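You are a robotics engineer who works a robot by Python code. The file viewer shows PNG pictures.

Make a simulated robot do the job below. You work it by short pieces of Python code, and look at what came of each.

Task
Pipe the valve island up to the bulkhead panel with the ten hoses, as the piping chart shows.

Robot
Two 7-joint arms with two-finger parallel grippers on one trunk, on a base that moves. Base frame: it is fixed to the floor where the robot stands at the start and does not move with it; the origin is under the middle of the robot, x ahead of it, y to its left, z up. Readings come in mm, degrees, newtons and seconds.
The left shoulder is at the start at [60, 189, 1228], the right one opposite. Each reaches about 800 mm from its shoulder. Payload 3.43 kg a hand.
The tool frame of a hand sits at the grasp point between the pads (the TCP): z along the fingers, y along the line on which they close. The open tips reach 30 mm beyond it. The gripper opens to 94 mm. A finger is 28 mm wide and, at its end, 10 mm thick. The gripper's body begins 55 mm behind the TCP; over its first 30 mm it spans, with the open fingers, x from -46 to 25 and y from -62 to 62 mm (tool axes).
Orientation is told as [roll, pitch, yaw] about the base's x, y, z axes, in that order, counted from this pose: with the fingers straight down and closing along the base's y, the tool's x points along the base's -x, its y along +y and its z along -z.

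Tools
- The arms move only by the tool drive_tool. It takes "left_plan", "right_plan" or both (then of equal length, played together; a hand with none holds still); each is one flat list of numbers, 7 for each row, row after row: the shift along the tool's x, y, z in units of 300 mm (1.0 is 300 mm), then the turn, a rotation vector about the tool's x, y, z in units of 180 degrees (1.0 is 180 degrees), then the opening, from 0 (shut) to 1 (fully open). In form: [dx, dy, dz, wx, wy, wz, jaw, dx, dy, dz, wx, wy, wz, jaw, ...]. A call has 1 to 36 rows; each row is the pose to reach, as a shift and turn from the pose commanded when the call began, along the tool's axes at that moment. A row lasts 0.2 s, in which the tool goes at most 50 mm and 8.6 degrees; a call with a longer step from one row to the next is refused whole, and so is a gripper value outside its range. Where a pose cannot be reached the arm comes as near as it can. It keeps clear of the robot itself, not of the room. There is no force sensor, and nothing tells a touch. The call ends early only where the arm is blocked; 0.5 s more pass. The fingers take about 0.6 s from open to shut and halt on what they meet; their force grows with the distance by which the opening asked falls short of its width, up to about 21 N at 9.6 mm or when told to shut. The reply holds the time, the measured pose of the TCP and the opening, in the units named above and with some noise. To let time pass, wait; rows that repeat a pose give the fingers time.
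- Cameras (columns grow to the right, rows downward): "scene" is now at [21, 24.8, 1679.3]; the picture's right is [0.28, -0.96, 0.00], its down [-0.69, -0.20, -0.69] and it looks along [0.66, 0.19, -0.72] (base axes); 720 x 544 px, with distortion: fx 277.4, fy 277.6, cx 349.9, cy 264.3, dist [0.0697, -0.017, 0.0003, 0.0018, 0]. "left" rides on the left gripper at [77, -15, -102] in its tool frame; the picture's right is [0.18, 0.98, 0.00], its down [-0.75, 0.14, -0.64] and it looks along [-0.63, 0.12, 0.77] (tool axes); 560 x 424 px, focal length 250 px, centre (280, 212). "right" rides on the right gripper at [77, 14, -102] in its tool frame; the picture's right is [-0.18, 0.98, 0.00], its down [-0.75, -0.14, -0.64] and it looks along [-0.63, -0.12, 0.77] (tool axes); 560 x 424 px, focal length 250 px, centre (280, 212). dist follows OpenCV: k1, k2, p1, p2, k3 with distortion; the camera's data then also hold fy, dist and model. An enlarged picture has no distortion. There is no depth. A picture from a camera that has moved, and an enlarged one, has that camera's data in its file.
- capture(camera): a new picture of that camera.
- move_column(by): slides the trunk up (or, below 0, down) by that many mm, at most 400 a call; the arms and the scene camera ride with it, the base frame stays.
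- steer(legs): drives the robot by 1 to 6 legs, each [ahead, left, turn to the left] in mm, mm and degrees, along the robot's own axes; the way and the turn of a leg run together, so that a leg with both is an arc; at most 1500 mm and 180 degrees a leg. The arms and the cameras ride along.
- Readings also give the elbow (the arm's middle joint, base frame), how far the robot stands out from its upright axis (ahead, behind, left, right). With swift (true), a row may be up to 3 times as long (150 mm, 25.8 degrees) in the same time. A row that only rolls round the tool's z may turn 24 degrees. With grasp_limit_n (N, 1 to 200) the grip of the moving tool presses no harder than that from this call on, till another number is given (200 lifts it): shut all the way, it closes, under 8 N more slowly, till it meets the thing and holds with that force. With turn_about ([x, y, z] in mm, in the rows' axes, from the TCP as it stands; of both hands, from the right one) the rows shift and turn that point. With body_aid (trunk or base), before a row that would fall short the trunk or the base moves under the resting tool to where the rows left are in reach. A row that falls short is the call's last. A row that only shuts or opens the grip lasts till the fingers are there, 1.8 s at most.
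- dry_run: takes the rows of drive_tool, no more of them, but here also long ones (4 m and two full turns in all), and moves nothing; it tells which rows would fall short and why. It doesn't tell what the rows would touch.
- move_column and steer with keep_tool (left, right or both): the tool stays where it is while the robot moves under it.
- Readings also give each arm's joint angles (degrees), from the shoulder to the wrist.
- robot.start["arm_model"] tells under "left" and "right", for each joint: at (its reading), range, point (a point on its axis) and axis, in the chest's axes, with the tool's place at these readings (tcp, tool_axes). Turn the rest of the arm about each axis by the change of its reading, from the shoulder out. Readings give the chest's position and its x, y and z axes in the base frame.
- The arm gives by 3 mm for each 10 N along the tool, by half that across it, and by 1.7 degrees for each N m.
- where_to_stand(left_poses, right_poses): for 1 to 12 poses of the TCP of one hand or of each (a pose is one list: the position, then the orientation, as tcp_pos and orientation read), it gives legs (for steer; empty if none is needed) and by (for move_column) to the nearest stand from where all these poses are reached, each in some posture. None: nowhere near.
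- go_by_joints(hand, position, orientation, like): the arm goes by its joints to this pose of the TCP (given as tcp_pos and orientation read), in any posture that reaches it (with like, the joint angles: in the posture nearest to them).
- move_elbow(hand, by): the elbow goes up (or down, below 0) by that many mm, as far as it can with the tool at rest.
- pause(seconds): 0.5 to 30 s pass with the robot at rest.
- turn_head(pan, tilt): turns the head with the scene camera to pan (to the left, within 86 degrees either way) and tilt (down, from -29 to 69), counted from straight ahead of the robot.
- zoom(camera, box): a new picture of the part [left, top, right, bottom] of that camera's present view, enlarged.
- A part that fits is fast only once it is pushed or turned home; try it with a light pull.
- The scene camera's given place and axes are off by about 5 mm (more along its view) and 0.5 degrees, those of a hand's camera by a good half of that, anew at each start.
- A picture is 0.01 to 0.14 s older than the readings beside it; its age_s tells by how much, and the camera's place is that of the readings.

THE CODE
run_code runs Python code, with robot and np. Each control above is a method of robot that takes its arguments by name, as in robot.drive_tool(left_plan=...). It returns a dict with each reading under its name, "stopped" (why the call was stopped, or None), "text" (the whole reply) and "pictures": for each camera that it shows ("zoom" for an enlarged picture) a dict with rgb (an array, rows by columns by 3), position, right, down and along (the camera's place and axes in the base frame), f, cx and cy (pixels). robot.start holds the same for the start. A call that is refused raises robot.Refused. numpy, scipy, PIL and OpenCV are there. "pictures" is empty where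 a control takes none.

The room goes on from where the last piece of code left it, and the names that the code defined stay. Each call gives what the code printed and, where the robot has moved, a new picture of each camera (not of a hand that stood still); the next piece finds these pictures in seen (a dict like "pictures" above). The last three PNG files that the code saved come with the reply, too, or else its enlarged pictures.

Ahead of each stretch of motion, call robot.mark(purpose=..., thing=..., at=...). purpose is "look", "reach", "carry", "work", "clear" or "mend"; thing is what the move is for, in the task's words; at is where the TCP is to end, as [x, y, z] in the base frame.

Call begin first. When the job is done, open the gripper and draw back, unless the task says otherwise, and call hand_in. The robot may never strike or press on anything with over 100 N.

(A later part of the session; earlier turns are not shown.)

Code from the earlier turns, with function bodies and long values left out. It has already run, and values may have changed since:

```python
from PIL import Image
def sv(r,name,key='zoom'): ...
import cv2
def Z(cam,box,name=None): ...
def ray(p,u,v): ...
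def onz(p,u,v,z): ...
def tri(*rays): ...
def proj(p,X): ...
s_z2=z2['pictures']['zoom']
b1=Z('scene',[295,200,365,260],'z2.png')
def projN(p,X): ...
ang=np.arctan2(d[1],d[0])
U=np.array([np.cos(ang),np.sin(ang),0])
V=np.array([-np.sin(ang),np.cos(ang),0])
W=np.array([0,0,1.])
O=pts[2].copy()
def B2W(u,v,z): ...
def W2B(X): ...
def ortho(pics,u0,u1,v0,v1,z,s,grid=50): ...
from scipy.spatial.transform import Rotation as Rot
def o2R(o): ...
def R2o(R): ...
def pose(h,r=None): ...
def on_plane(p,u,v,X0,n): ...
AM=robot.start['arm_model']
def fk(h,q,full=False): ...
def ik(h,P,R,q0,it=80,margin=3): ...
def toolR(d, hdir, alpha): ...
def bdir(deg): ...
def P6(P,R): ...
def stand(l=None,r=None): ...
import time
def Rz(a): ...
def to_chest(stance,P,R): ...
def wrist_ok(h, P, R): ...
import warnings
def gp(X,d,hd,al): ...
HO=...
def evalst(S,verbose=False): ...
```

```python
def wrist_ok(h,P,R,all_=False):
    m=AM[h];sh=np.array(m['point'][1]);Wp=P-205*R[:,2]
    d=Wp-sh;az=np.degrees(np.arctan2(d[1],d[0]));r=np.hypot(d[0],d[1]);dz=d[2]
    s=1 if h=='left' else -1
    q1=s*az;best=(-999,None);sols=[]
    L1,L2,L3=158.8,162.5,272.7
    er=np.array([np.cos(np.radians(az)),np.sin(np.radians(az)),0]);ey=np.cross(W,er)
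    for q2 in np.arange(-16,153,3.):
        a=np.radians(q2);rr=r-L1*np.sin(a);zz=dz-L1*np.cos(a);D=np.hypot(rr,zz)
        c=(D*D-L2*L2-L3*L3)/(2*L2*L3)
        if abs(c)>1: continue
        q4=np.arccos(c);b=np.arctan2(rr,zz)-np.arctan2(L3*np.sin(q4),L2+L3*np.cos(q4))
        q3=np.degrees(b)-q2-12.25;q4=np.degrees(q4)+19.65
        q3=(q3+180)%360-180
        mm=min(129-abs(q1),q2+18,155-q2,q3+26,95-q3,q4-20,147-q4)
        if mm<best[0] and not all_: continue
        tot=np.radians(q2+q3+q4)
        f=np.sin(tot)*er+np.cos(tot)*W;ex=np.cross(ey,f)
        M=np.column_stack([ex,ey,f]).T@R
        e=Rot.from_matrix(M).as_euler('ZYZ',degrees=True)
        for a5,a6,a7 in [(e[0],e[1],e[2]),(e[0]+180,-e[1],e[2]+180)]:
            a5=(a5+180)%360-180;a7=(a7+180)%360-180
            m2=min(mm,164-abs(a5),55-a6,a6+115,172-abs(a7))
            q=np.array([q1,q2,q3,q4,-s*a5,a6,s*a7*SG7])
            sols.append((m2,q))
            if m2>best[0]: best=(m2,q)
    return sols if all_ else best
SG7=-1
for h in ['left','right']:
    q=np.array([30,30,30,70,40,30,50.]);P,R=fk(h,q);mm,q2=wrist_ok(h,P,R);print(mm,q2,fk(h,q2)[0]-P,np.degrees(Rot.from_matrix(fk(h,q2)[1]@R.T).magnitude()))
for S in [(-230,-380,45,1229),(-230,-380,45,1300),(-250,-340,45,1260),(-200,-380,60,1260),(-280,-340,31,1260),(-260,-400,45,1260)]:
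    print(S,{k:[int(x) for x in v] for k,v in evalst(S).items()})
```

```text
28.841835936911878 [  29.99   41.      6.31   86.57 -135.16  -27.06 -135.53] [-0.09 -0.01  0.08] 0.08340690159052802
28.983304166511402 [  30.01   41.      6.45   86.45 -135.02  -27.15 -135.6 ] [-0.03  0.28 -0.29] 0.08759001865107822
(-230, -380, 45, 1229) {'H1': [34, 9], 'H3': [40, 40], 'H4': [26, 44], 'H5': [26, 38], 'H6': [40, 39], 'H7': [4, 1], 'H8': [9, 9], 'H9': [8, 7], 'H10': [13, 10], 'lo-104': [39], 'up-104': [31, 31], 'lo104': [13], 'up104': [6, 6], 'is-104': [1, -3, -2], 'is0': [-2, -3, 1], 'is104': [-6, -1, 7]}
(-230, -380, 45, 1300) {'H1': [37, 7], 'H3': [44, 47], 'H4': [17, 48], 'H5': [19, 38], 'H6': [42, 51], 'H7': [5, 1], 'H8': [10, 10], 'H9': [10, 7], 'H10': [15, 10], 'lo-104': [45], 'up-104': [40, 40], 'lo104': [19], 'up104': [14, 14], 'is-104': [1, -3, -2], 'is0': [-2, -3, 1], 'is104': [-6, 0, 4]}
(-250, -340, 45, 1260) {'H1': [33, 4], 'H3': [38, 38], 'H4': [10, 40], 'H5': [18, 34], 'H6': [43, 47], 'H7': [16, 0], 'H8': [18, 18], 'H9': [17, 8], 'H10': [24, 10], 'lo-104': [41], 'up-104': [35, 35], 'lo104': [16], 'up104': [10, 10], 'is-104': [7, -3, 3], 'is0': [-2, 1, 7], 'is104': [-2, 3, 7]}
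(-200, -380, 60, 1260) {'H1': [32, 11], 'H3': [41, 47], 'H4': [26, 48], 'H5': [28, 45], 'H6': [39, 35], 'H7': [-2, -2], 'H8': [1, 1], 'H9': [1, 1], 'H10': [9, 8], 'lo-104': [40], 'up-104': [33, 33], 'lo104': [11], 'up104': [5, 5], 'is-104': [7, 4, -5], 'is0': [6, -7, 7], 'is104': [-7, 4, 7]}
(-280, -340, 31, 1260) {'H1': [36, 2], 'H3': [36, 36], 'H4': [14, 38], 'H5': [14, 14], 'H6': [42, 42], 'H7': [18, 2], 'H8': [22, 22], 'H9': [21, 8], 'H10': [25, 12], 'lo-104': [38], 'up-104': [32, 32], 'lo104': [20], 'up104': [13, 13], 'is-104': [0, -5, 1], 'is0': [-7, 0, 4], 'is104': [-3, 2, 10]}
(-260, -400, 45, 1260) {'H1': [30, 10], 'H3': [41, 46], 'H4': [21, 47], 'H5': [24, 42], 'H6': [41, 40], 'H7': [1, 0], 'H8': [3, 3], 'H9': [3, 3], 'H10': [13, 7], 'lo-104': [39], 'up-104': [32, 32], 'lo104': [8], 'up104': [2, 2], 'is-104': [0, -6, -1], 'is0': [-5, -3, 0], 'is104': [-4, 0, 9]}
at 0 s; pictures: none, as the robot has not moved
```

```python
def wrist_fast(h,P,R):
    m=AM[h];sh=np.array(m['point'][1]);Wp=P-205*R[:,2]
    d=Wp-sh;az=np.arctan2(d[1],d[0]);r=np.hypot(d[0],d[1]);dz=d[2];s=1 if h=='left' else -1
    q1=s*np.degrees(az);L1,L2,L3=158.8,162.5,272.7
    er=np.array([np.cos(az),np.sin(az),0]);ey=np.array([-er[1],er[0],0])
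    q2=np.arange(-16,153,3.);a=np.radians(q2);rr=r-L1*np.sin(a);zz=dz-L1*np.cos(a)
    c=(rr*rr+zz*zz-L2*L2-L3*L3)/(2*L2*L3);k=np.abs(c)<=1
    if not k.any(): return -99,None
    q2,rr,zz,c=q2[k],rr[k],zz[k],c[k];q4=np.arccos(c);b=np.arctan2(rr,zz)-np.arctan2(L3*np.sin(q4),L2+L3*np.cos(q4))
    q3=(np.degrees(b)-q2-12.25+180)%360-180;q4=np.degrees(q4)+19.65
    mm=np.min([np.full_like(q2,129-abs(q1)),q2+18,155-q2,q3+26,95-q3,q4-20,147-q4],axis=0)
    t=np.radians(q2+q3+q4);f=np.sin(t)[:,None]*er+np.cos(t)[:,None]*W;ex=np.cos(t)[:,None]*er-np.sin(t)[:,None]*W
    a6=np.degrees(np.arccos(np.clip(f@R[:,2],-1,1)));a5=np.degrees(np.arctan2(ey@R[:,2],ex@R[:,2]));a7=np.degrees(np.arctan2(f@R[:,1],-(f@R[:,0])))
    best=(-99,None)
    for b5,b6,b7 in [(a5,a6,a7),((a5+360)%360-180,-a6,(a7+360)%360-180)]:
        m2=np.min([mm,164-abs(b5),55-b6,b6+115,172-abs(b7)],axis=0);i=m2.argmax()
        if m2[i]>best[0]: best=(m2[i],np.array([q1,q2[i],q3[i],q4[i],-s*b5[i],b6[i],-s*b7[i]]))
    return best
def isl(S,h): return min(max(wrist_fast(h,*to_chest(S,*gp(B2W(c,v,925),-W,bdir(270+ps),-77)))[0] for ps in (-12,0,12)) for c,v in [(-104,0),(0,19),(104,38)])
def pan(S,h): return min(wrist_fast(h,*to_chest(S,*gp(B2W(c,125,z),V,W,77)))[0] for c,z in [(-104,1054),(0,1054),(104,1054)])
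out={'RL':[],'LR':[],'LL':[],'RR':[]}
t0=time.time()
for uc in range(-400,301,50):
  for vc in range(-620,-319,50):
    for hd in range(30,151,20):
      for cz in (1150,1240,1330):
        S=(uc,vc,hd,cz);pl,pr=pan(S,'left'),pan(S,'right')
        if max(pl,pr)<5: continue
        il,ir=isl(S,'left'),isl(S,'right')
        out['RL'].append((min(ir,pl),S));out['LR'].append((min(il,pr),S));out['LL'].append((min(il,pl),S));out['RR'].append((min(ir,pr),S))
print(time.time()-t0)
for k in out: print(k,[(int(a),b) for a,b in sorted(out[k],reverse=True)[:12]])
```

```text
13.832250833511353
RL [(18, (-50, -320, 90, 1330)), (17, (0, -320, 110, 1330)), (16, (-100, -320, 90, 1330)), (15, (-50, -320, 90, 1240)), (15, (-50, -320, 110, 1330)), (15, (-150, -320, 70, 1330)), (14, (250, -320, 50, 1240)), (14, (200, -370, 30, 1240)), (13, (200, -420, 30, 1240)), (13, (0, -320, 70, 1240)), (12, (-50, -370, 90, 1330)), (12, (0, -320, 90, 1240))]
LR [(17, (0, -320, 70, 1330)), (17, (100, -320, 90, 1330)), (15, (50, -320, 90, 1240)), (14, (50, -320, 90, 1330)), (14, (50, -320, 70, 1330)), (13, (-100, -320, 110, 1240)), (13, (-200, -370, 150, 1240)), (12, (0, -320, 110, 1240)), (12, (150, -320, 110, 1330)), (12, (-200, -320, 90, 1330)), (12, (-250, -370, 150, 1150)), (11, (-150, -320, 90, 1330))]
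LL [(25, (50, -320, 70, 1330)), (24, (200, -370, 70, 1330)), (23, (100, -370, 70, 1330)), (21, (-100, -370, 30, 1330)), (20, (150, -320, 90, 1330)), (20, (-50, -420, 30, 1330)), (19, (250, -320, 90, 1330)), (19, (50, -420, 50, 1330)), (18, (300, -370, 70, 1330)), (18, (-50, -370, 30, 1330)), (18, (100, -320, 90, 1330)), (18, (200, -320, 90, 1330))]
RR [(29, (-100, -320, 110, 1330)), (26, (-50, -320, 110, 1330)), (26, (-150, -320, 110, 1330)), (24, (-200, -320, 110, 1330)), (23, (-200, -370, 110, 1330)), (22, (-150, -420, 130, 1330)), (22, (-150, -320, 90, 1330)), (22, (-100, -370, 110, 1330)), (22, (-250, -320, 90, 1330)), (21, (-50, -420, 130, 1330)), (21, (100, -370, 150, 1330)), (20, (100, -420, 150, 1330))]
at 0 s; pictures: none, as the robot has not moved
```

```python
def best_stances(i,row,c,prow,top=10,vmax=-340):
    res=[]
    for uc in range(-400,201,50):
      for vc in range(-540,vmax+1,50):
        for hd in range(70,131,10):
          for cz in (1150,1230,1300):
            S=(uc,vc,hd,cz)
            p=wrist_fast('right',*to_chest(S,*gp(B2W(-156+52*c,125,994 if prow=='lo' else 1054),V,W,77)))[0]
            if p<10: continue
            a=wrist_fast('left',*to_chest(S,*gp(B2W(-156+52*i,38 if row=='A' else 0,925),-W,bdir(270),-77)))
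            res.append((min(p,a[0]),S,int(p),a[1]))
    res.sort(key=lambda x:-x[0])
    for r in res[:top]: print(int(r[0]),r[1],r[2],np.round(r[3]))
best_stances(5,'A',4,'lo',25)
```

```text
28 (100, -340, 70, 1300) 28 [ -58.   92.   16.  109.   73.  -87. -144.]
25 (-150, -340, 130, 1230) 26 [-102.   89.    7.   50.   74.  -64.  147.]
24 (-150, -340, 120, 1230) 29 [-96.  86.  12.  49.  77. -66. 147.]
24 (-150, -390, 120, 1230) 28 [-91.  95.   1.  45.  75. -62. 141.]
24 (-200, -340, 120, 1150) 24 [-98.  83.   4.  48.  84. -66. 134.]
24 (100, -340, 80, 1230) 26 [ -60.   80.   12.  123.   67.  -90. -148.]
23 (-200, -340, 100, 1230) 28 [-86.  98.  -2.  44.  88. -71. 138.]
23 (-150, -340, 110, 1230) 26 [-90.  83.  17.  49.  80. -69. 148.]
23 (100, -340, 80, 1300) 32 [ -60.   98.    0.  115.   67.  -90. -149.]
23 (-200, -340, 130, 1150) 23 [-105.   83.    6.   45.   82.  -63.  133.]
22 (-100, -390, 130, 1300) 35 [-94. 107.  -3.  43.  66. -60. 149.]
22 (-150, -340, 100, 1300) 44 [-84. 104.  -1.  47.  83. -71. 149.]
22 (50, -340, 70, 1230) 26 [ -61.   83.    3.  125.   75.  -83. -150.]
21 (100, -340, 70, 1230) 21 [ -58.   71.   32.  114.   73.  -87. -144.]
21 (150, -340, 70, 1300) 21 [ -53.   74.   57.   86.   68.  -90. -145.]
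21 (-100, -390, 130, 1230) 27 [-94.  80.  24.  44.  65. -60. 150.]
21 (150, -340, 80, 1300) 27 [ -54.   77.   47.   91.   61.  -93. -149.]
21 (150, -340, 80, 1230) 21 [ -54.   56.   59.   99.   61.  -93. -151.]
21 (-100, -390, 120, 1300) 41 [-88. 101.   6.  42.  68. -63. 151.]
20 (-150, -390, 130, 1150) 20 [-97.  77.  10.  52.  73. -59. 140.]
20 (-150, -390, 130, 1230) 34 [-97.  98.  -1.  41.  74. -59. 139.]
20 (-200, -340, 110, 1150) 20 [-92.  80.   7.  50.  86. -68. 136.]
20 (50, -340, 70, 1300) 30 [ -61.   98.   -3.  114.   76.  -83. -151.]
20 (-150, -340, 90, 1300) 39 [-78.  95.  15.  43.  85. -73. 152.]
20 (-150, -340, 110, 1300) 35 [-90. 107.  -2.  40.  81. -68. 145.]
at 0 s; pictures: none, as the robot has not moved
```

```python
for S in [(-170,-360,105,1230),(-150,-390,105,1230),(-150,-400,100,1230),(-150,-390,115,1230)]:
    print(S)
    for nm,h,X,d,hd,al in [('Rpick','right',B2W(-18,-110,867),bdir(168),W,77),('Lpick','left',B2W(-25,-148,867),bdir(170),W,-77),('isl','left',B2W(104,38,925),-W,bdir(270),-77),('pan','right',B2W(52,125,994),V,W,77)]:
        m,q=wrist_fast(h,*to_chest(S,*gp(X,d,hd,al)));print('  ',nm,int(m),np.round(q))
from scipy.spatial.transform import Slerp
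LAST={'r':robot.start}
def show(r):
    for h in ('left','right'):
        if h+'_tcp_pos' in r: print(h,'B',W2B(r[h+'_tcp_pos']),'o',r[h+'_orientation'],'w',r[h+'_width'],'q',np.round(r[h+'_joint angles']))
    if 'robot x, y, heading' in r:
        x,y,t=r['robot x, y, heading'];print('base',W2B([x,y,0])[:2],round(t-np.degrees(ang),1),'chest z',r['chest position'][2],'t',r['clock'],'stopped',r['stopped'])
def drive_to(u,v,hd,**kw):
    x,y,t=LAST['r']['robot x, y, heading'];T=B2W(u,v,0);th=np.radians((hd+np.degrees(ang)-t+180)%360-180)
    d=Rz(-t)@(T-np.array([x,y,0]))
    if abs(th)>1e-3: d=Rz(-np.degrees(th)/2)@d*(th/2)/np.sin(th/2)
    r=robot.steer(legs=[[float(d[0]),float(d[1]),float(np.degrees(th))]],**kw);LAST['r']=r;show(r);return r
```

```text
(-170, -360, 105, 1230)
   Rpick 28 [ 29.  23.  64. 119. -29. -28. 113.]
   Lpick 17 [-79.  53.  27.  74. -13.  37. 155.]
   isl 27 [-86.  92.   3.  50.  82. -68. 144.]
   pan 22 [ 24.  35.   3. 125.  23.   5. 148.]
(-150, -390, 105, 1230)
   Rpick 31 [ 20.  23.  62. 116. -32. -25. 127.]
   Lpick 19 [-74.  56.  20.  80. -15.  34. 152.]
   isl 25 [-82.  89.   7.  51.  77. -66. 147.]
   pan 5 [ 20.  44. -10. 125.   8.   9. 167.]
(-150, -400, 100, 1230)
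   Rpick 34 [ 12.  23.  60. 112. -37. -21. 136.]
   Lpick 19 [-70.  53.  25.  78. -15.  34. 153.]
   isl 24 [-77.  86.  12.  49.  78. -67. 147.]
   pan 0 [ 14.  47. -12. 119.   4.  12. 173.]
(-150, -390, 115, 1230)
   Rpick 28 [ 40.  23.  64. 118. -29. -28. 114.]
   Lpick 19 [-80.  68.  -1.  89. -16.  35. 149.]
   isl 24 [-88.  92.   6.  45.  76. -63. 143.]
   pan 22 [ 34.  35.   3. 124.  22.   6. 149.]
at 0 s; pictures: none, as the robot has not moved
```

```python
def mark(p,t,X): robot.mark(purpose=p,thing=t,at=[float(x) for x in X])
mark('reach','blue hose in front of the valve island',B2W(-18,-110,890))
r=drive_to(-170,-360,105)
r=robot.turn_head(pan=-25,tilt=58);LAST['r']=r;show(r)
print(r['text'])
```

```text
left B [-711.54 -256.62 1019.8 ] o [-0.1, 0.1, 73.8] w 94.2 q [ 60.  22.  28. 103.   0.  27. -60.]
right B [-153.74   -6.37 1047.5 ] o [-0.1, 0.1, 73.8] w 94.2 q [-17.  11.  24. 122.  -0.  22.  17.]
base [-166.26 -358.21] 105.4 chest z 1228.2 t 4.0 stopped None
left B [-711.88 -256.83 1019.7 ] o [-0.1, 0.1, 73.8] w 94.2 q [ 60.  22.  28. 103.   0.  27. -60.]
right B [-154.03   -6.66 1047.6 ] o [-0.1, 0.1, 73.8] w 94.2 q [-17.  11.  24. 122.  -0.  22.  17.]
base [-166.26 -358.21] 105.4 chest z 1228.2 t 5.5 stopped None
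clock: 5.5
left_tcp_pos: [-47.8, 332.1, 1019.7]
left_orientation: [-0.1, 0.1, 73.8]
left_width: 94.2
left_joint angles: [60.1, 22.1, 27.6, 103.1, 0.0, 27.3, -60.1]
left_elbow: [57.7, 219.1, 1451.7]
right_tcp_pos: [558.7, 255.0, 1047.6]
right_orientation: [-0.1, 0.1, 73.8]
right_width: 94.2
right_joint angles: [-17.0, 11.4, 24.5, 122.3, -0.1, 21.9, 17.1]
right_elbow: [562.2, 119.5, 1488.7]
trunk travel left (down, up): [-800.0, 190.0]
robot x, y, heading: [365.1, -38.7, 74.0]
stands out: [384.0, 259.0, 562.0, 269.0]
chest position: [364.5, -34.7, 1228.2]
chest axes: [[0.2793, 0.9602, -0.0009], [-0.9602, 0.2793, -0.0012], [-0.0009, 0.0011, 1.0]]
head pan, tilt: [-25.0, 58.1]
at 6 s; pictures: scene, right, left
```

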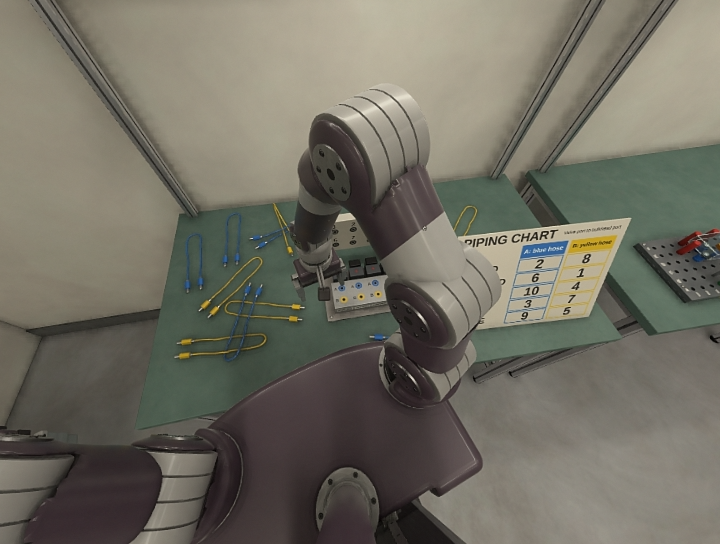

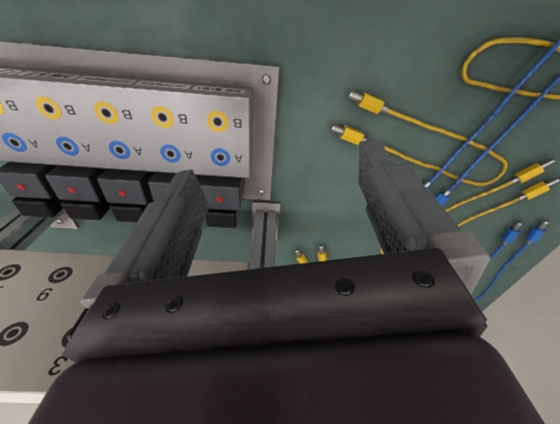

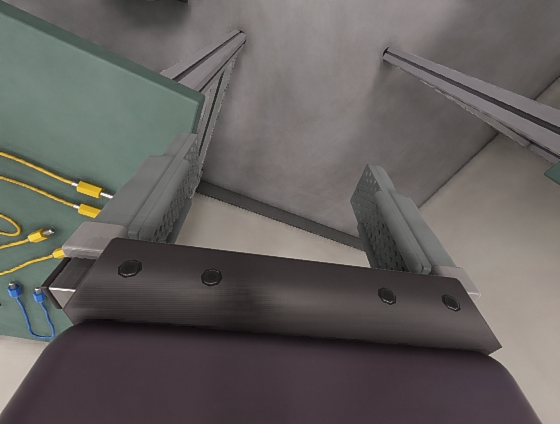

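```python
r=LAST['r']
for h in ['left','right']:
    P,R=pose(h,r);c=seen[h]
    print(h,R.T@(c['position']-P),1e3*R.T@c['right'],1e3*R.T@c['down'],1e3*R.T@c['along'])
    P,R=pose(h,robot.start);c=robot.start['pictures'][h]
    print(h,R.T@(c['position']-P),1e3*R.T@c['right'],1e3*R.T@c['down'],1e3*R.T@c['along'])
def zoom_at(cam,X,half,view=None,name=None):
    p=view or seen[cam];uv=proj(p,X);h,w=p['rgb'].shape[:2]
    hx=half*w/h
    x0=float(np.clip(uv[0]-hx,0,w-2*hx));y0=float(np.clip(uv[1]-half,0,h-2*half))
    return Z(cam,[x0,y0,x0+2*hx,y0+2*half],name)
def rect(p,X,e1,e2,half,s):
    g=np.arange(-half*s,half*s+1)/s;aa,bb=np.meshgrid(g,-g)
    x,y,z=projN(p,X+aa[...,None]*e1+bb[...,None]*e2)
    return cv2.remap(p['rgb'],x.astype(np.float32),y.astype(np.float32),cv2.INTER_CUBIC)
PORT={}
for i in range(1,6):
    PORT['A%d'%i]=B2W(-156+52*i,38,910);PORT['B%d'%i]=B2W(-156+52*i,0,910)
    PORT['P%d'%i]=B2W(-156+52*i,140,1054);PORT['P%d'%(i+5)]=B2W(-156+52*i,140,994)
ims=[]
for n in ['B1','A1','B3','A4','P6','P7','P2']:
    p=zoom_at('right',PORT[n],36)
    ims.append(rect(p,PORT[n],U,W if n[0]=='P' else V,22,6))
Image.fromarray(np.hstack(ims)).save('z1.png')
p=zoom_at('right',PORT['B1'],36,name='z2.png')
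p=zoom_at('right',B2W(-255,-15,867),36,name='z3.png')
```

```text
left [  77.24  -13.09 -103.94] [183.54 983.03   1.8 ] [-753.16  141.79 -642.26] [-631.62  116.56  766.5 ]
left [  78.88  -12.68 -101.84] [185.6  982.6   -0.39] [-752.78  141.88 -642.76] [-631.64  119.54  765.99]
right [  78.21   13.91 -101.39] [-184.42  982.88    1.66] [-753.16 -140.31 -642.67] [-631.45 -119.78  766.11]
right [  78.22   13.88 -102.42] [-181.18  983.42   -1.32] [-754.54 -139.9  -641.16] [-630.8  -115.16  767.4 ]
at 6 s; pictures: z1.png, z2.png, z3.png
```

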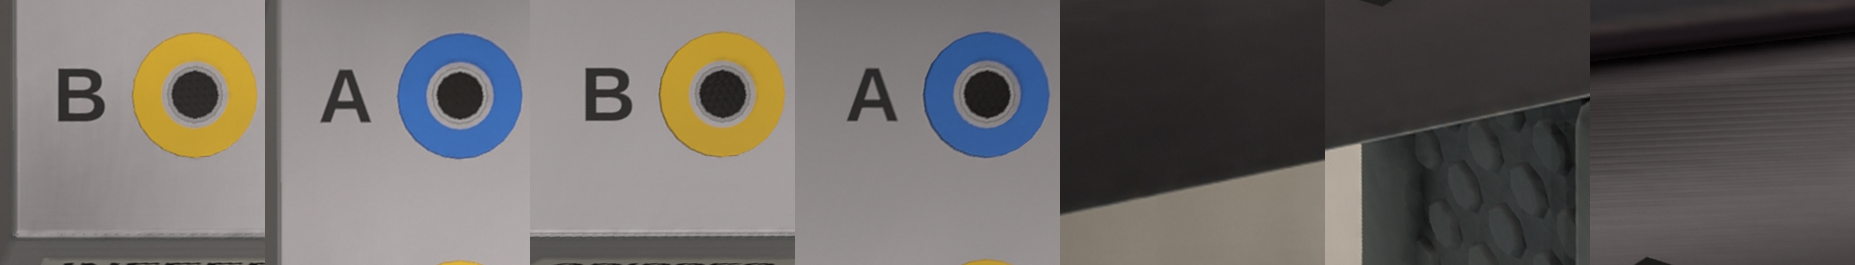

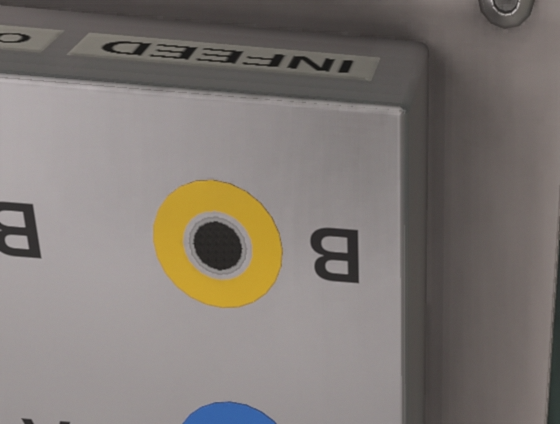

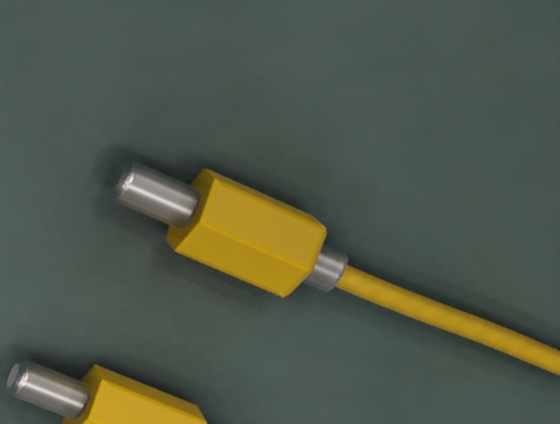

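```python
from scipy.optimize import least_squares
from scipy.ndimage import gaussian_filter, map_coordinates
def ring_find(p,X,kind,search=14,s=8,R0_=10.5):
    e1=U;e2=W if kind=='P' else V
    half=search+14
    im=rect(p,X,e1,e2,half,s).astype(float)
    r_,g_,b_=im[...,0],im[...,1],im[...,2];sm=r_+g_+b_+30
    f={'A':(b_-r_)/sm,'B':(r_-b_)/sm,'P':-np.log(sm)/3}[kind]
    f=gaussian_filter(f,1.0).astype(np.float32)
    n=int(13*s);yy,xx=np.mgrid[-n:n+1,-n:n+1];rr=np.hypot(xx,yy)/s
    k=((rr>R0_-3)&(rr<R0_-0.5))/((rr>R0_-3)&(rr<R0_-0.5)).sum()-((rr>R0_+0.5)&(rr<R0_+2.2))/((rr>R0_+0.5)&(rr<R0_+2.2)).sum()
    sc=cv2.filter2D(f,-1,k.astype(np.float32));c0=half*s;m=search*s
    sub=sc[c0-m:c0+m+1,c0-m:c0+m+1];iy,ix=np.unravel_index(sub.argmax(),sub.shape);c=np.array([ix+c0-m,iy+c0-m],float)
    th=np.linspace(0,2*np.pi,120,endpoint=False);rs=np.arange(R0_-1.6,R0_+1.6,0.05)*s
    for it in range(2):
        pr=map_coordinates(f,[c[1]+np.outer(np.sin(th),rs),c[0]+np.outer(np.cos(th),rs)],order=1)
        g=-np.gradient(gaussian_filter(pr,(0,2)),axis=1);j=g.argmax(1);st_=g.max(1)
        ok=(st_>0.4*np.percentile(st_,80))&(j>1)&(j<len(rs)-2)
        px=c[0]+rs[j]*np.cos(th);py=c[1]+rs[j]*np.sin(th)
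        if ok.sum()<20: return None
        sol=least_squares(lambda a:np.hypot(px[ok]-a[0],py[ok]-a[1])-a[2],[c[0],c[1],R0_*s],loss='cauchy',f_scale=0.12*s)
        c=sol.x[:2]
    inl=int((np.abs(sol.fun)<0.25*s).sum())
    Xc=X+(c[0]-c0)/s*e1-(c[1]-c0)/s*e2
    return dict(X=Xc,r=sol.x[2]/s,inl=inl,im=im.astype(np.uint8),c=c)
OBS=[]
def camR(p): return np.column_stack([p['right'],p['down'],p['along']])
def see_ports(cam,names,view=None,search=14,tag=None,pr=True,minin=60):
    view=view or robot.capture(camera=cam)['pictures'][cam];out={}
    h,w=view['rgb'].shape[:2]
    for n in names:
        X=PORT[n]
        dep=(X-view['position'])@view['along']
        if dep<20: continue
        uv=proj(view,X)
        if not(8<uv[0]<w-8 and 8<uv[1]<h-8): continue
        p=zoom_at(cam,X,max(h/12,min(h/2-1,view['f']*(search+13)/dep)),view)
        d=ring_find(p,X,n[0],search)
        if d is None or d['inl']<minin or abs(d['r']-10.5)>0.8: continue
        dirc=camR(p).T@(d['X']-p['position']);dirc/=np.linalg.norm(dirc)
        OBS.append(dict(cam=cam,tag=tag,n=n,pos=np.array(p['position']),R=camR(p),d=dirc,inl=d['inl']))
        out[n]=d
        if pr: print(n,'B',W2B(d['X']),'off',W2B(d['X'])-W2B(X),'r %.2f'%d['r'],d['inl'])
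    return out
ALLP=list(PORT)
o=see_ports('right',ALLP,tag='r1')
o=see_ports('scene',ALLP,tag='s1')
```

```text
A1 B [-93.6   44.07 910.  ] off [10.4   6.07  0.  ] r 10.36 120
B1 B [-93.61   6.24 910.  ] off [10.39  6.24  0.  ] r 10.36 120
A2 B [-41.82  44.15 910.  ] off [10.18  6.15  0.  ] r 10.38 120
B2 B [-41.88   6.3  910.  ] off [10.12  6.3   0.  ] r 10.38 120
A3 B [  9.97  44.21 910.  ] off [9.97 6.21 0.  ] r 10.39 120
B3 B [  9.92   6.36 910.  ] off [9.92 6.36 0.  ] r 10.40 120
A4 B [ 61.82  44.27 910.  ] off [9.82 6.27 0.  ] r 10.41 120
B4 B [ 61.74   6.39 910.  ] off [9.74 6.39 0.  ] r 10.42 120
P4 B [  55.76  140.   1056.14] off [ 3.76 -0.    2.14] r 10.11 93
P9 B [ 55.77 140.   998.1 ] off [3.77 0.   4.1 ] r 10.09 120
A5 B [113.69  44.33 910.  ] off [9.69 6.33 0.  ] r 10.43 120
P10 B [106.07 140.   998.22] off [2.07 0.   4.22] r 10.10 82
A1 B [-99.75  39.21 910.  ] off [4.25 1.21 0.  ] r 10.34 105
B1 B [-99.65   1.16 910.  ] off [4.35 1.16 0.  ] r 10.53 114
P1 B [ -99.77  140.   1056.83] off [4.23 0.   2.83] r 10.28 88
P6 B [-99.94 140.   997.  ] off [4.06 0.   3.  ] r 10.29 119
A2 B [-47.7   39.21 910.  ] off [4.3  1.21 0.  ] r 10.33 120
B2 B [-47.59   1.31 910.  ] off [4.41 1.31 0.  ] r 10.52 119
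P2 B [ -48.09  140.   1056.95] off [3.91 0.   2.95] r 10.30 120
P7 B [-48.21 140.   997.01] off [ 3.79 -0.    3.01] r 10.28 118
A3 B [  4.36  39.34 910.  ] off [4.36 1.34 0.  ] r 10.32 120
B3 B [  4.41   1.3  910.  ] off [4.41 1.3  0.  ] r 10.49 116
at 6 s; pictures: 106_zoom.png, 107_zoom.png, 108_zoom.png
```

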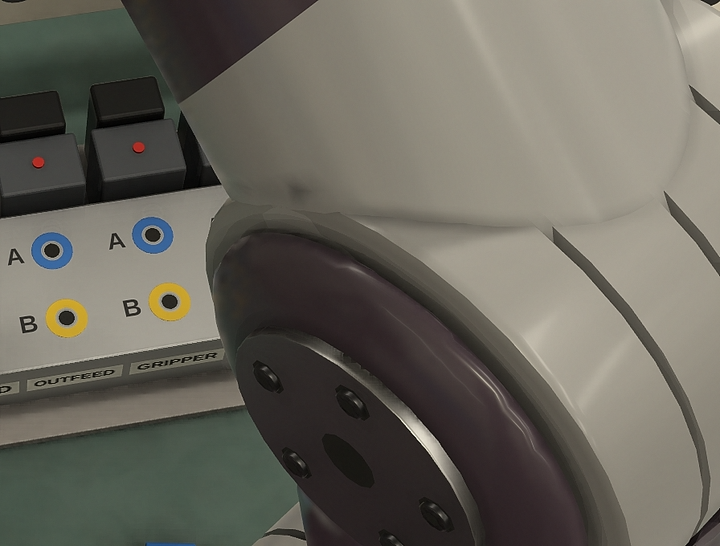

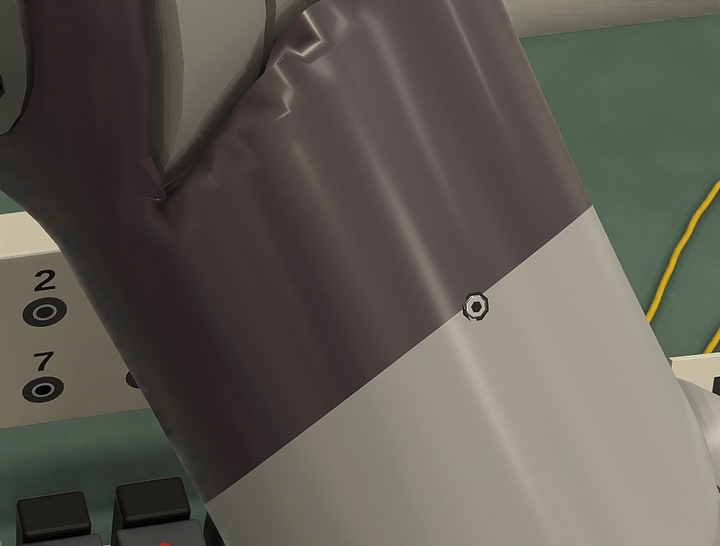

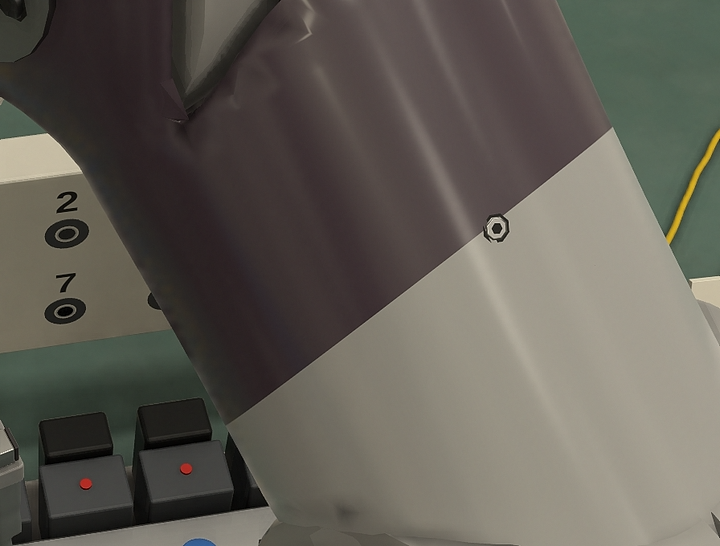

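```python
BM=np.column_stack([U,V,W])
GEO=dict(Vp=141.,zl=994.,zu=1054.,up=0.)
def rigpt(n,G=None):
    G=G or GEO;i=int(n[1:])
    if n[0]=='A': return np.array([-156+52*i,38,910.])
    if n[0]=='B': return np.array([-156+52*i,0,910.])
    return np.array([-156+52*((i-1)%5+1)+G['up'],G['Vp'],G['zu'] if i<=5 else G['zl']])
def view_obs(tag): return [o for o in OBS if o['tag']==tag]
def bundle(tags):
    def res(x):
        G=dict(Vp=x[0],zl=x[1],zu=x[2],up=x[3]);out=[]
        for k,t in enumerate(tags):
            ob=view_obs(t);a=x[4+6*k:10+6*k]
            C=W2B(ob[0]['pos'])+a[:3];Rc=Rot.from_rotvec(a[3:]/500).as_matrix()@BM.T@ob[0]['R']
            for o in ob:
                v=Rc.T@(rigpt(o['n'],G)-C);D=np.linalg.norm(v);out+=list((v-D*o['d'])*(o['inl']/120)**2*(300/D))
            out+=list(a*0.002)
        return np.array(out)
    s=least_squares(res,np.r_[141,994,1054,0,np.zeros(6*len(tags))],loss='soft_l1',f_scale=0.05)
    print('geo',s.x[:4],'rms',np.sqrt(np.mean(s.fun**2)))
    for k,t in enumerate(tags): a=s.x[4+6*k:10+6*k];print(t,a[:3],np.degrees(a[3:]/500))
    return s
s=bundle(['r1','s1'])
pA=zoom_at('right',B2W(-236,24,867),36,name='z1.png')
pB=zoom_at('right',B2W(-245,-9,867),36,name='z2.png')
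pC=zoom_at('scene',B2W(-20,-110,867),45,name='z3.png')
```

```text
geo [ 140.94  993.8  1053.83    0.05] rms 0.0059728904241750196
r1 [-10.26  -6.17   1.73] [-0.14  0.11 -0.01]
s1 [-6.68 -2.17 -1.51] [ 0.11 -0.12 -0.13]
at 6 s; pictures: z1.png, z2.png, z3.png
```

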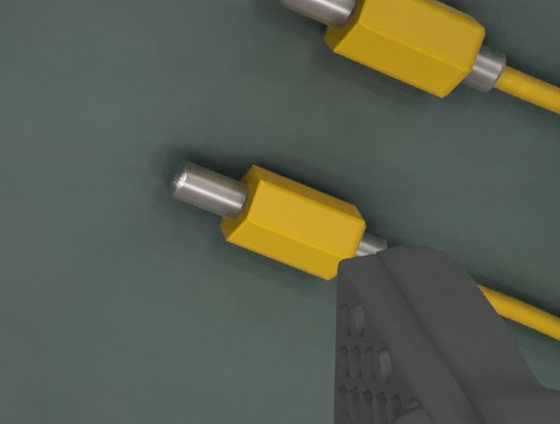

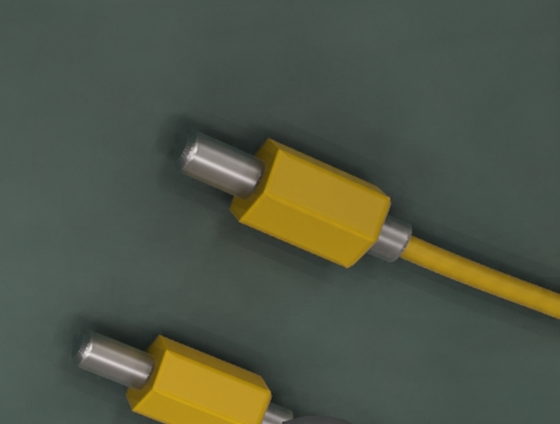

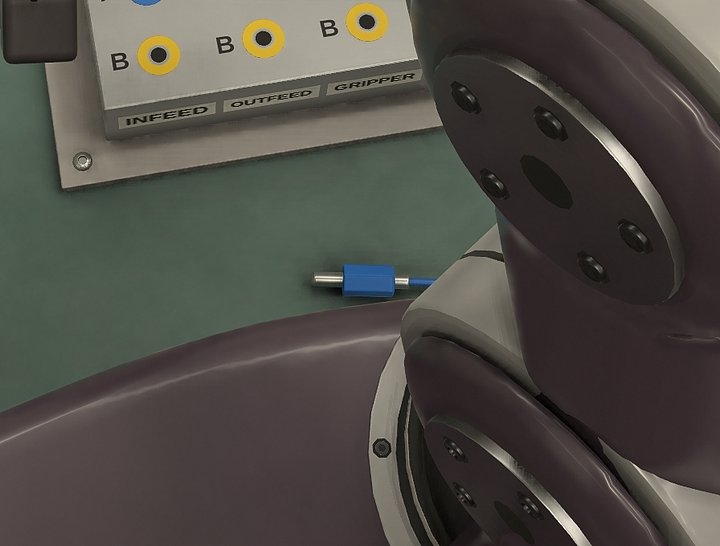

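```python
GEO.update(Vp=140.94,zl=993.8,zu=1053.83,up=0.)
from scipy.spatial import ConvexHull
def pnp(ob,prior=0.002):
    def res(a):
        C=W2B(ob[0]['pos'])+a[:3];Rc=Rot.from_rotvec(a[3:]/500).as_matrix()@BM.T@ob[0]['R'];out=[]
        for o in ob:
            v=Rc.T@(rigpt(o['n'])-C);D=np.linalg.norm(v);out+=list((v-D*o['d'])*(o['inl']/120)**2*(300/D))
        return np.r_[out,a*prior]
    s=least_squares(res,np.zeros(6),loss='soft_l1',f_scale=0.05);a=s.x
    return W2B(ob[0]['pos'])+a[:3],Rot.from_rotvec(a[3:]/500).as_matrix()@BM.T@ob[0]['R'],a,np.sqrt(np.mean(s.fun**2))
def withpose(p,C,Rc):
    q=dict(p);q['position']=np.array(C);q['right'],q['down'],q['along']=Rc.T;return q
DIM=dict(a=7.6,L=24.,rs=3.5,Ls=15.,ch=0.8,rf=3.2,Lf=7.)
def plug_samples(X,Rp,C,D):
    # X hex front-face centre, Rp columns e1,e2,d ; returns local pts, local tangents, kinds
    c=Rp.T@(C-X);a=D['a'];L=D['L'];pts=[];tan=[];kind=[]
    vs=[np.array([np.cos(k*np.pi/3),np.sin(k*np.pi/3),0]) for k in range(6)]
    fn=[np.array([np.cos((k+.5)*np.pi/3),np.sin((k+.5)*np.pi/3),0]) for k in range(6)]
    vis=[(c-a*vs[k])@fn[k]>0 for k in range(6)];ez=np.array([0,0,1.])
    visF=c[2]>0;visR=c[2]<-L
    for k in range(6):
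        if vis[k] or vis[k-1]:
            for t in np.linspace(.08,.92,22): pts.append(('h',vs[k],t));tan.append(ez);kind.append('in' if vis[k] and vis[k-1] else 'sil')
        for ve,zt in((visF,0),(visR,1)):
            if vis[k] or ve:
                for t in np.linspace(.15,.85,8):
                    pts.append(('h',vs[k]*(1-t)+vs[(k+1)%6]*t,zt));tan.append(vs[(k+1)%6]-vs[k]);kind.append('in' if vis[k] and ve else 'sil')
    ph=np.arctan2(c[1],c[0]);dl=np.arccos(D['rs']/np.hypot(c[0],c[1]))
    for sg in(1,-1):
        e=np.array([np.cos(ph+sg*dl),np.sin(ph+sg*dl),0])
        for t in np.linspace(.1,.95,16): pts.append(('s',e,t));tan.append(ez);kind.append('stem')
    for an in np.linspace(-1.2,1.2,13):
        e=np.array([np.cos(ph+an),np.sin(ph+an),0]);tg=np.array([-e[1],e[0],0])
        if c[2]<D['Ls']:
            steep=np.hypot(c[0],c[1])*np.cos(an)>(D['Ls']-c[2])
            pts.append(('t' if steep else 's',e,1.));tan.append(tg);kind.append('tip')
        else: pts.append(('t',-e,1.));tan.append(tg);kind.append('tip')
    return pts,np.array(tan),np.array(kind)
def locpts(pts,D):
    ty=np.array([p[0] for p in pts]);e=np.array([p[1] for p in pts]);t=np.array([p[2] for p in pts],float)
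    r=np.where(ty=='h',D['a'],np.where(ty=='s',D['rs'],D['rs']-D['ch']))
    z=np.where(ty=='h',-D['L']*t,np.where(ty=='s',(D['Ls']-D['ch'])*t,D['Ls']))
    o=e*r[:,None];o[:,2]=z;return o
def occluded(lp,c,D):
    ts=np.linspace(0.6,30,60);dv=c-lp;dv/=np.linalg.norm(dv,axis=1)[:,None]
    Q=lp[:,None]+dv[:,None]*ts[None,:,None];r=np.hypot(Q[...,0],Q[...,1]);z=Q[...,2]
    hx=np.max([Q[...,0]*np.cos((k+.5)*np.pi/3)+Q[...,1]*np.sin((k+.5)*np.pi/3) for k in range(6)],axis=0)
    far=ts[None,:]>4
    oc=((hx<D['a']*.866-0.05+far*0.0)&(z<0.7*(r.max()>0)*(lp[:,2:3]>0)-0.05)&(z>-D['L']+0.05))|((r<D['rs']+0.6)&(z>0)&(z<D['Ls'])&(lp[:,2:3]<=0))|((r<D['rf']+0.7)&(z<-D['L'])&(z>-D['L']-D['Lf']))|((r<3)&(z<-D['L']))
    return oc.any(1)
def chroma(rgb,col):
    s_=rgb.sum(-1)+20
    return (rgb[...,2]-rgb[...,0])/s_ if col=='b' else (rgb[...,0]-rgb[...,2])/s_
def measure_edges(p,X,Rp,D,col,rng,use_stem=True):
    if 'sm' not in p: p['sm']=gaussian_filter(p['rgb'].astype(np.float32),(0.8,0.8,0))
    pts,tan,kind=plug_samples(X,Rp,p['position'],D);lp=locpts(pts,D)
    keep=~occluded(lp,Rp.T@(p['position']-X),D)
    if not use_stem: keep&=(kind=='sil')|(kind=='in')
    Wp=X+lp@Rp.T;x,y,z=projN(p,Wp);x2,y2,_=projN(p,Wp+0.1*tan@Rp.T)
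    n=np.c_[-(y2-y),x2-x];n/=np.linalg.norm(n,axis=1)[:,None]
    ax=lp.copy();ax[:,:2]=0;ax[:,2]=np.where((kind=='sil')|(kind=='in'),-D['L']/2,D['Ls']/2);xc,yc,_=projN(p,X+ax@Rp.T)
    n*=np.sign((np.c_[x-xc,y-yc]*n).sum(1))[:,None]
    ppm=p['f']/z.mean();R_=max(2.5,rng*ppm);ss=np.arange(-R_-4,R_+4.01,0.5)
    xs=x[:,None]+n[:,:1]*ss;ys=y[:,None]+n[:,1:]*ss;h,w=p['rgb'].shape[:2]
    keep&=(xs.min(1)>0)&(xs.max(1)<w-1)&(ys.min(1)>0)&(ys.max(1)<h-1)
    pr=np.stack([map_coordinates(p['sm'][...,k],[ys,xs],order=1,mode='nearest') for k in range(3)],-1)
    g=np.linalg.norm(np.gradient(pr,axis=1),axis=-1)*2;g=gaussian_filter(g,(0,1.0))
    ch=chroma(pr,col);ci=np.roll(ch,6,1);co=np.roll(ch,-6,1);TH=0.16
    okm=np.where((kind=='sil')[:,None],(ci>TH)&(co<ci-0.1),np.where((kind=='in')[:,None],(ci>TH)&(co>TH),(np.abs(ci)<0.1)))
    pk=(g>=np.roll(g,1,1))&(g>np.roll(g,-1,1))&okm&(np.abs(ss)<=R_)&(g>1.6)
    wt=np.where(((kind=='stem')|(kind=='tip'))[:,None],np.minimum(g,6)*np.exp(-(ss/R_)**2),g*np.exp(-0.5*(ss/R_)**2))
    sc=wt*pk;j=sc.argmax(1);keep&=sc.max(1)>0;j=np.clip(j,1,len(ss)-2);I=np.arange(len(j))
    den=g[I,j-1]-2*g[I,j]+g[I,j+1];off=ss[j]+0.5*np.clip(0.5*(g[I,j-1]-g[I,j+1])/np.where(den<-1e-6,den,-1e9),-1,1)
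    if rng>0.9: keep&=(kind=='sil')
    m=np.c_[x,y]+n*off[:,None];ww=np.where(kind=='sil',1,np.where(kind=='in',0.5,0.6))
    return dict(pts=[q for q,k in zip(pts,keep) if k],m=m[keep],n=n[keep],w=ww[keep],ppm=ppm,kind=kind[keep])
def edge_res(p,E,X,Rp,D):
    if len(E['pts'])==0: return np.zeros(0)
    x,y,_=projN(p,X+locpts(E['pts'],D)@Rp.T)
    return ((np.c_[x,y]-E['m'])*E['n']).sum(1)/E['ppm']*E['w']
def draw_plug(p,X,Rp,D=None,E=None,sc=2):
    D=D or DIM;im=cv2.resize(p['rgb'],None,fx=sc,fy=sc,interpolation=cv2.INTER_CUBIC)
    pts,tan,kind=plug_samples(X,Rp,p['position'],D);lp=locpts(pts,D);k=~occluded(lp,Rp.T@(p['position']-X),D)
    x,y,_=projN(p,X+lp[k]@Rp.T)
    if E is not None:
        for a,b in E['m']: cv2.circle(im,(int((a+.5)*sc*16-8),int((b+.5)*sc*16-8)),32,(0,255,0),1,cv2.LINE_AA,4)
    for a,b in zip(x,y): cv2.circle(im,(int((a+.5)*sc*16-8),int((b+.5)*sc*16-8)),16,(255,0,0),-1,cv2.LINE_AA,4)
    return im
def flatR(deg,roll=0):
    d=np.array([np.cos(np.radians(deg)),np.sin(np.radians(deg)),0]);e1=np.cross(W,d);return np.column_stack([e1,W,d])@Rz(roll)
def fit_flat(ps,col,u,v,deg,z=867,freez=False,dims=(),D=None,sched=(5,3,1.5,0.8,0.5,0.35)):
    D=dict(D or DIM);x=np.r_[u,v,deg,z,[D[k] for k in dims]]
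    def un(x):
        DD=dict(D);DD.update(zip(dims,x[4:]));return np.array([x[0],x[1],x[3]]),flatR(x[2]),DD
    for rng in sched:
        X,Rp,DD=un(x);Es=[measure_edges(p,X,Rp,DD,col,rng) for p in ps];x0=x.copy()
        def f(y):
            X,Rp,DD=un(y);pri=np.r_[(y[:3]-x0[:3])*0.01,(y[3]-z)*(0.01 if freez else 100),(y[4:]-x0[4:])*(0.05 if rng<1 else 30)]
            return np.concatenate([edge_res(p,E,X,Rp,DD) for p,E in zip(ps,Es)]+[pri])
        s=least_squares(f,x,loss='soft_l1' if rng>1 else 'cauchy',f_scale=max(0.08,rng/6));x=s.x
    X,Rp,DD=un(x);return dict(X=X,R=Rp,deg=x[2],D=DD,E=Es,med=np.median(np.abs(s.fun)),n=[len(E['pts']) for E in Es])
Cr,Rr,_,_=pnp(view_obs('r1'));Cs,Rs,_,_=pnp(view_obs('s1'))
pBr=withpose(pB,Cr,Rr)
print(onz(pBr,250,180,867),onz(pBr,372,232,867))
pS=zoom_at('scene',B2W(-245,-9,867),45);pSr=withpose(pS,Cs,Rs)
X0=onz(pBr,252,182,867)
F=fit_flat([pBr],'y',X0[0],X0[1],-13)
print(F['X'],F['deg'],F['med'],F['n'])
F=fit_flat([pBr,pSr],'y',F['X'][0],F['X'][1],F['deg'],freez=True,dims=('a','L','rs','Ls'),sched=(3,1.5,0.8,0.8,0.5,0.5,0.35))
print(F['X'],F['deg'],F['med'],F['n'],F['D'])
Image.fromarray(draw_plug(pBr,F['X'],F['R'],F['D'],F['E'][0])).save('z1.png')
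Image.fromarray(draw_plug(pSr,F['X'],F['R'],F['D'],F['E'][1],4)[900:1300,1200:1700]).save('z2.png')
```

```text
[-249.26  -20.45  867.  ] [-274.49  -13.3   867.  ]
[-249.67  -20.41  867.  ] -17.37531387465849 0.07539974509608285 [104]
[-248.79  -20.38  868.5 ] -16.28877392785086 0.0454910245048534 [81, 137] {'a': np.float64(7.762828950234245), 'L': np.float64(23.659947301630915), 'rs': np.float64(3.4235016186592495), 'Ls': np.float64(15.242298669526143), 'ch': 0.8, 'rf': 3.2, 'Lf': 7.0}
at 6 s; pictures: z1.png, z2.png
```

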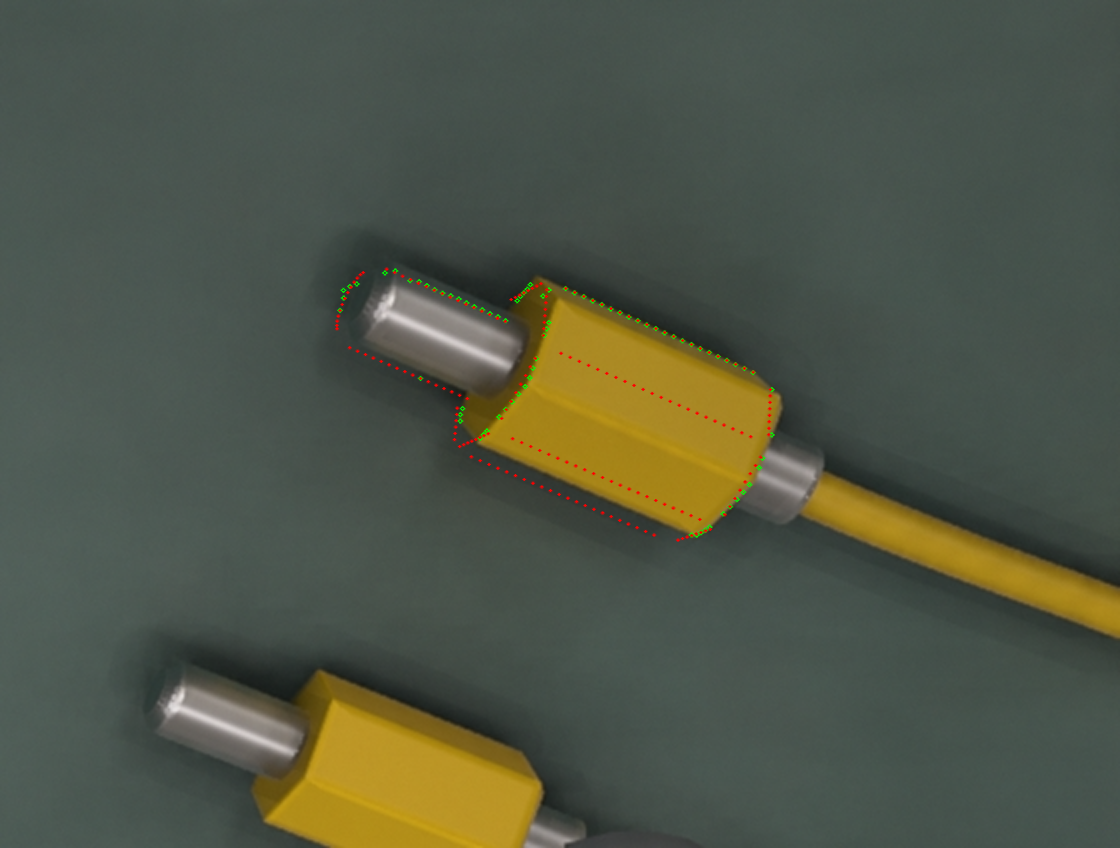

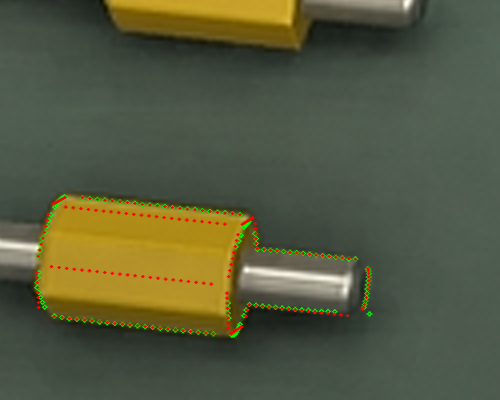

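```python
def poseR(deg,roll,pitch=0):
    return flatR(deg)@Rot.from_euler('x',-pitch,degrees=True).as_matrix()@Rz(roll)
def fit_tab(ps,col,u,v,deg,z=867,roll=None,freez=False,freep=False,dims=(),D=None,sched=(4,2,1.2,0.8,0.5,0.35)):
    if roll is None:
        Fs=[fit_tab(ps,col,u,v,deg,z,r_,freez,freep,dims,D,sched) for r_ in (0,15,30,45)]
        return max(Fs,key=lambda F:F['score'])
    D=dict(D or DIM);x=np.r_[u,v,deg,z,roll,0,[D[k] for k in dims]]
    def un(x):
        DD=dict(D);DD.update(zip(dims,x[6:]));return np.array([x[0],x[1],x[3]]),poseR(x[2],x[4],x[5]),DD
    for rng in sched:
        X,Rp,DD=un(x);Es=[measure_edges(p,X,Rp,DD,col,rng) for p in ps];x0=x.copy()
        def f(y):
            X,Rp,DD=un(y);pri=np.r_[(y[:3]-x0[:3])*0.01,(y[3]-z)*(0.01 if freez else 100),(y[4]-x0[4])*(0.005 if rng<1.5 else 1),y[5]*(0.02 if freep and rng<1 else 30),(y[6:]-x0[6:])*(0.05 if rng<1 else 30)]
            return np.concatenate([edge_res(p,E,X,Rp,DD) for p,E in zip(ps,Es)]+[pri])
        def fr(y):
            r_=f(y);k=len(y);c=max(0.08,rng/6);e=r_[:-k];return np.r_[np.sign(e)*c*np.sqrt(np.log1p((e/c)**2)),r_[-k:]]
        s=least_squares(fr,x,max_nfev=15);x=s.x
    X,Rp,DD=un(x);e=f(x)[:-len(x)]
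    return dict(X=X,R=Rp,deg=x[2],roll=x[4],pitch=x[5],D=DD,E=Es,med=np.median(np.abs(e)) if len(e) else 9,n=[len(E['pts']) for E in Es],score=float(np.exp(-(e/0.1)**2).sum()))
def pf(F): print('X',F['X'],'deg %.1f roll %.1f pitch %.1f med %.3f'%(F['deg'],F['roll'],F['pitch'],F['med']),F['n'],'score %.0f'%F['score'])
ims=[]
for pp,(u,v,dg) in [(pB,(-249,-20.4,-16.5)),(pA,(-239,17,-14))]:
    pr_=withpose(pp,Cr,Rr);ps_=withpose(zoom_at('scene',B2W(u,v,867),45),Cs,Rs)
    F=fit_tab([pr_,ps_],'y',u,v,dg,freez=True,freep=True,dims=('a','L','rs','Ls'),sched=(3,1.5,0.8,0.8,0.8,0.5,0.5,0.35));pf(F);print(F['D'])
    ims.append(draw_plug(pr_,F['X'],F['R'],F['D'],F['E'][0])[200:650,250:900])
Image.fromarray(np.hstack(ims)).save('z1.png')
```

```text
X [-248.34  -21.66  871.35] deg -16.2 roll 27.0 pitch -0.3 med 0.030 [184, 179] score 258
{'a': np.float64(7.360334106251222), 'L': np.float64(23.53714152250921), 'rs': np.float64(3.4670788977360054), 'Ls': np.float64(15.07896798525602), 'ch': 0.8, 'rf': 3.2, 'Lf': 7.0}
X [-237.53   14.81  871.46] deg -16.2 roll 26.4 pitch -0.4 med 0.042 [184, 180] score 245
{'a': np.float64(7.421013933417074), 'L': np.float64(23.476370925468085), 'rs': np.float64(3.456184800530259), 'Ls': np.float64(14.879047649792085), 'ch': 0.8, 'rf': 3.2, 'Lf': 7.0}
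at 6 s; pictures: z1.png
```

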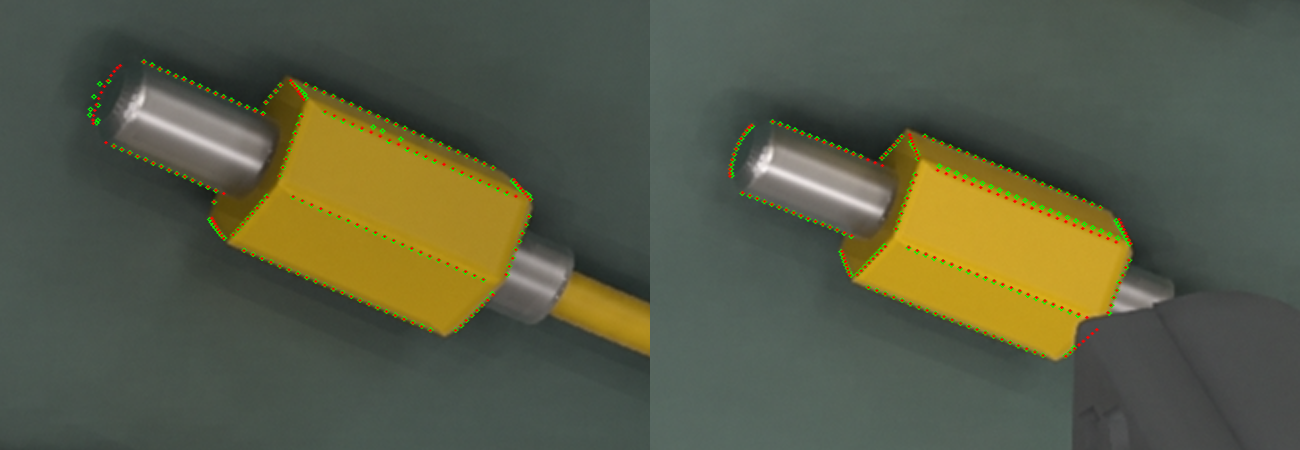

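```python
DIM.update(a=7.42,L=23.55,rs=3.47,Ls=15.0)
O=O+9*U+5*V
ZOFF=-1.5
def B2W(u,v,z): return O+u*U+v*V+(z+ZOFF)*W
def W2B(X): X=np.array(X)-O; return np.array([X@U,X@V,X[2]-ZOFF])
for n in PORT: PORT[n]=B2W(*rigpt(n))
FI={}
FI['r0a']=Z('right',[140,160,240,235.7]);FI['r0b']=Z('right',[330,132,430,207.7])
FI['l0a']=Z('left',[130,125,230,200.7]);FI['l0b']=Z('left',[325,157,425,232.7])
def gam(a,g=0.55): return (255*(a/255.)**g).astype(np.uint8)
def big(p,sc=1.5): return cv2.resize(gam(p['rgb']),None,fx=sc,fy=sc,interpolation=cv2.INTER_CUBIC)
Image.fromarray(np.hstack([big(FI['r0a']),big(FI['r0b'])])).save('z1.png')
Image.fromarray(np.hstack([big(FI['l0a']),big(FI['l0b'])])).save('z2.png')
```

```text
at 6 s; pictures: z1.png, z2.png
```

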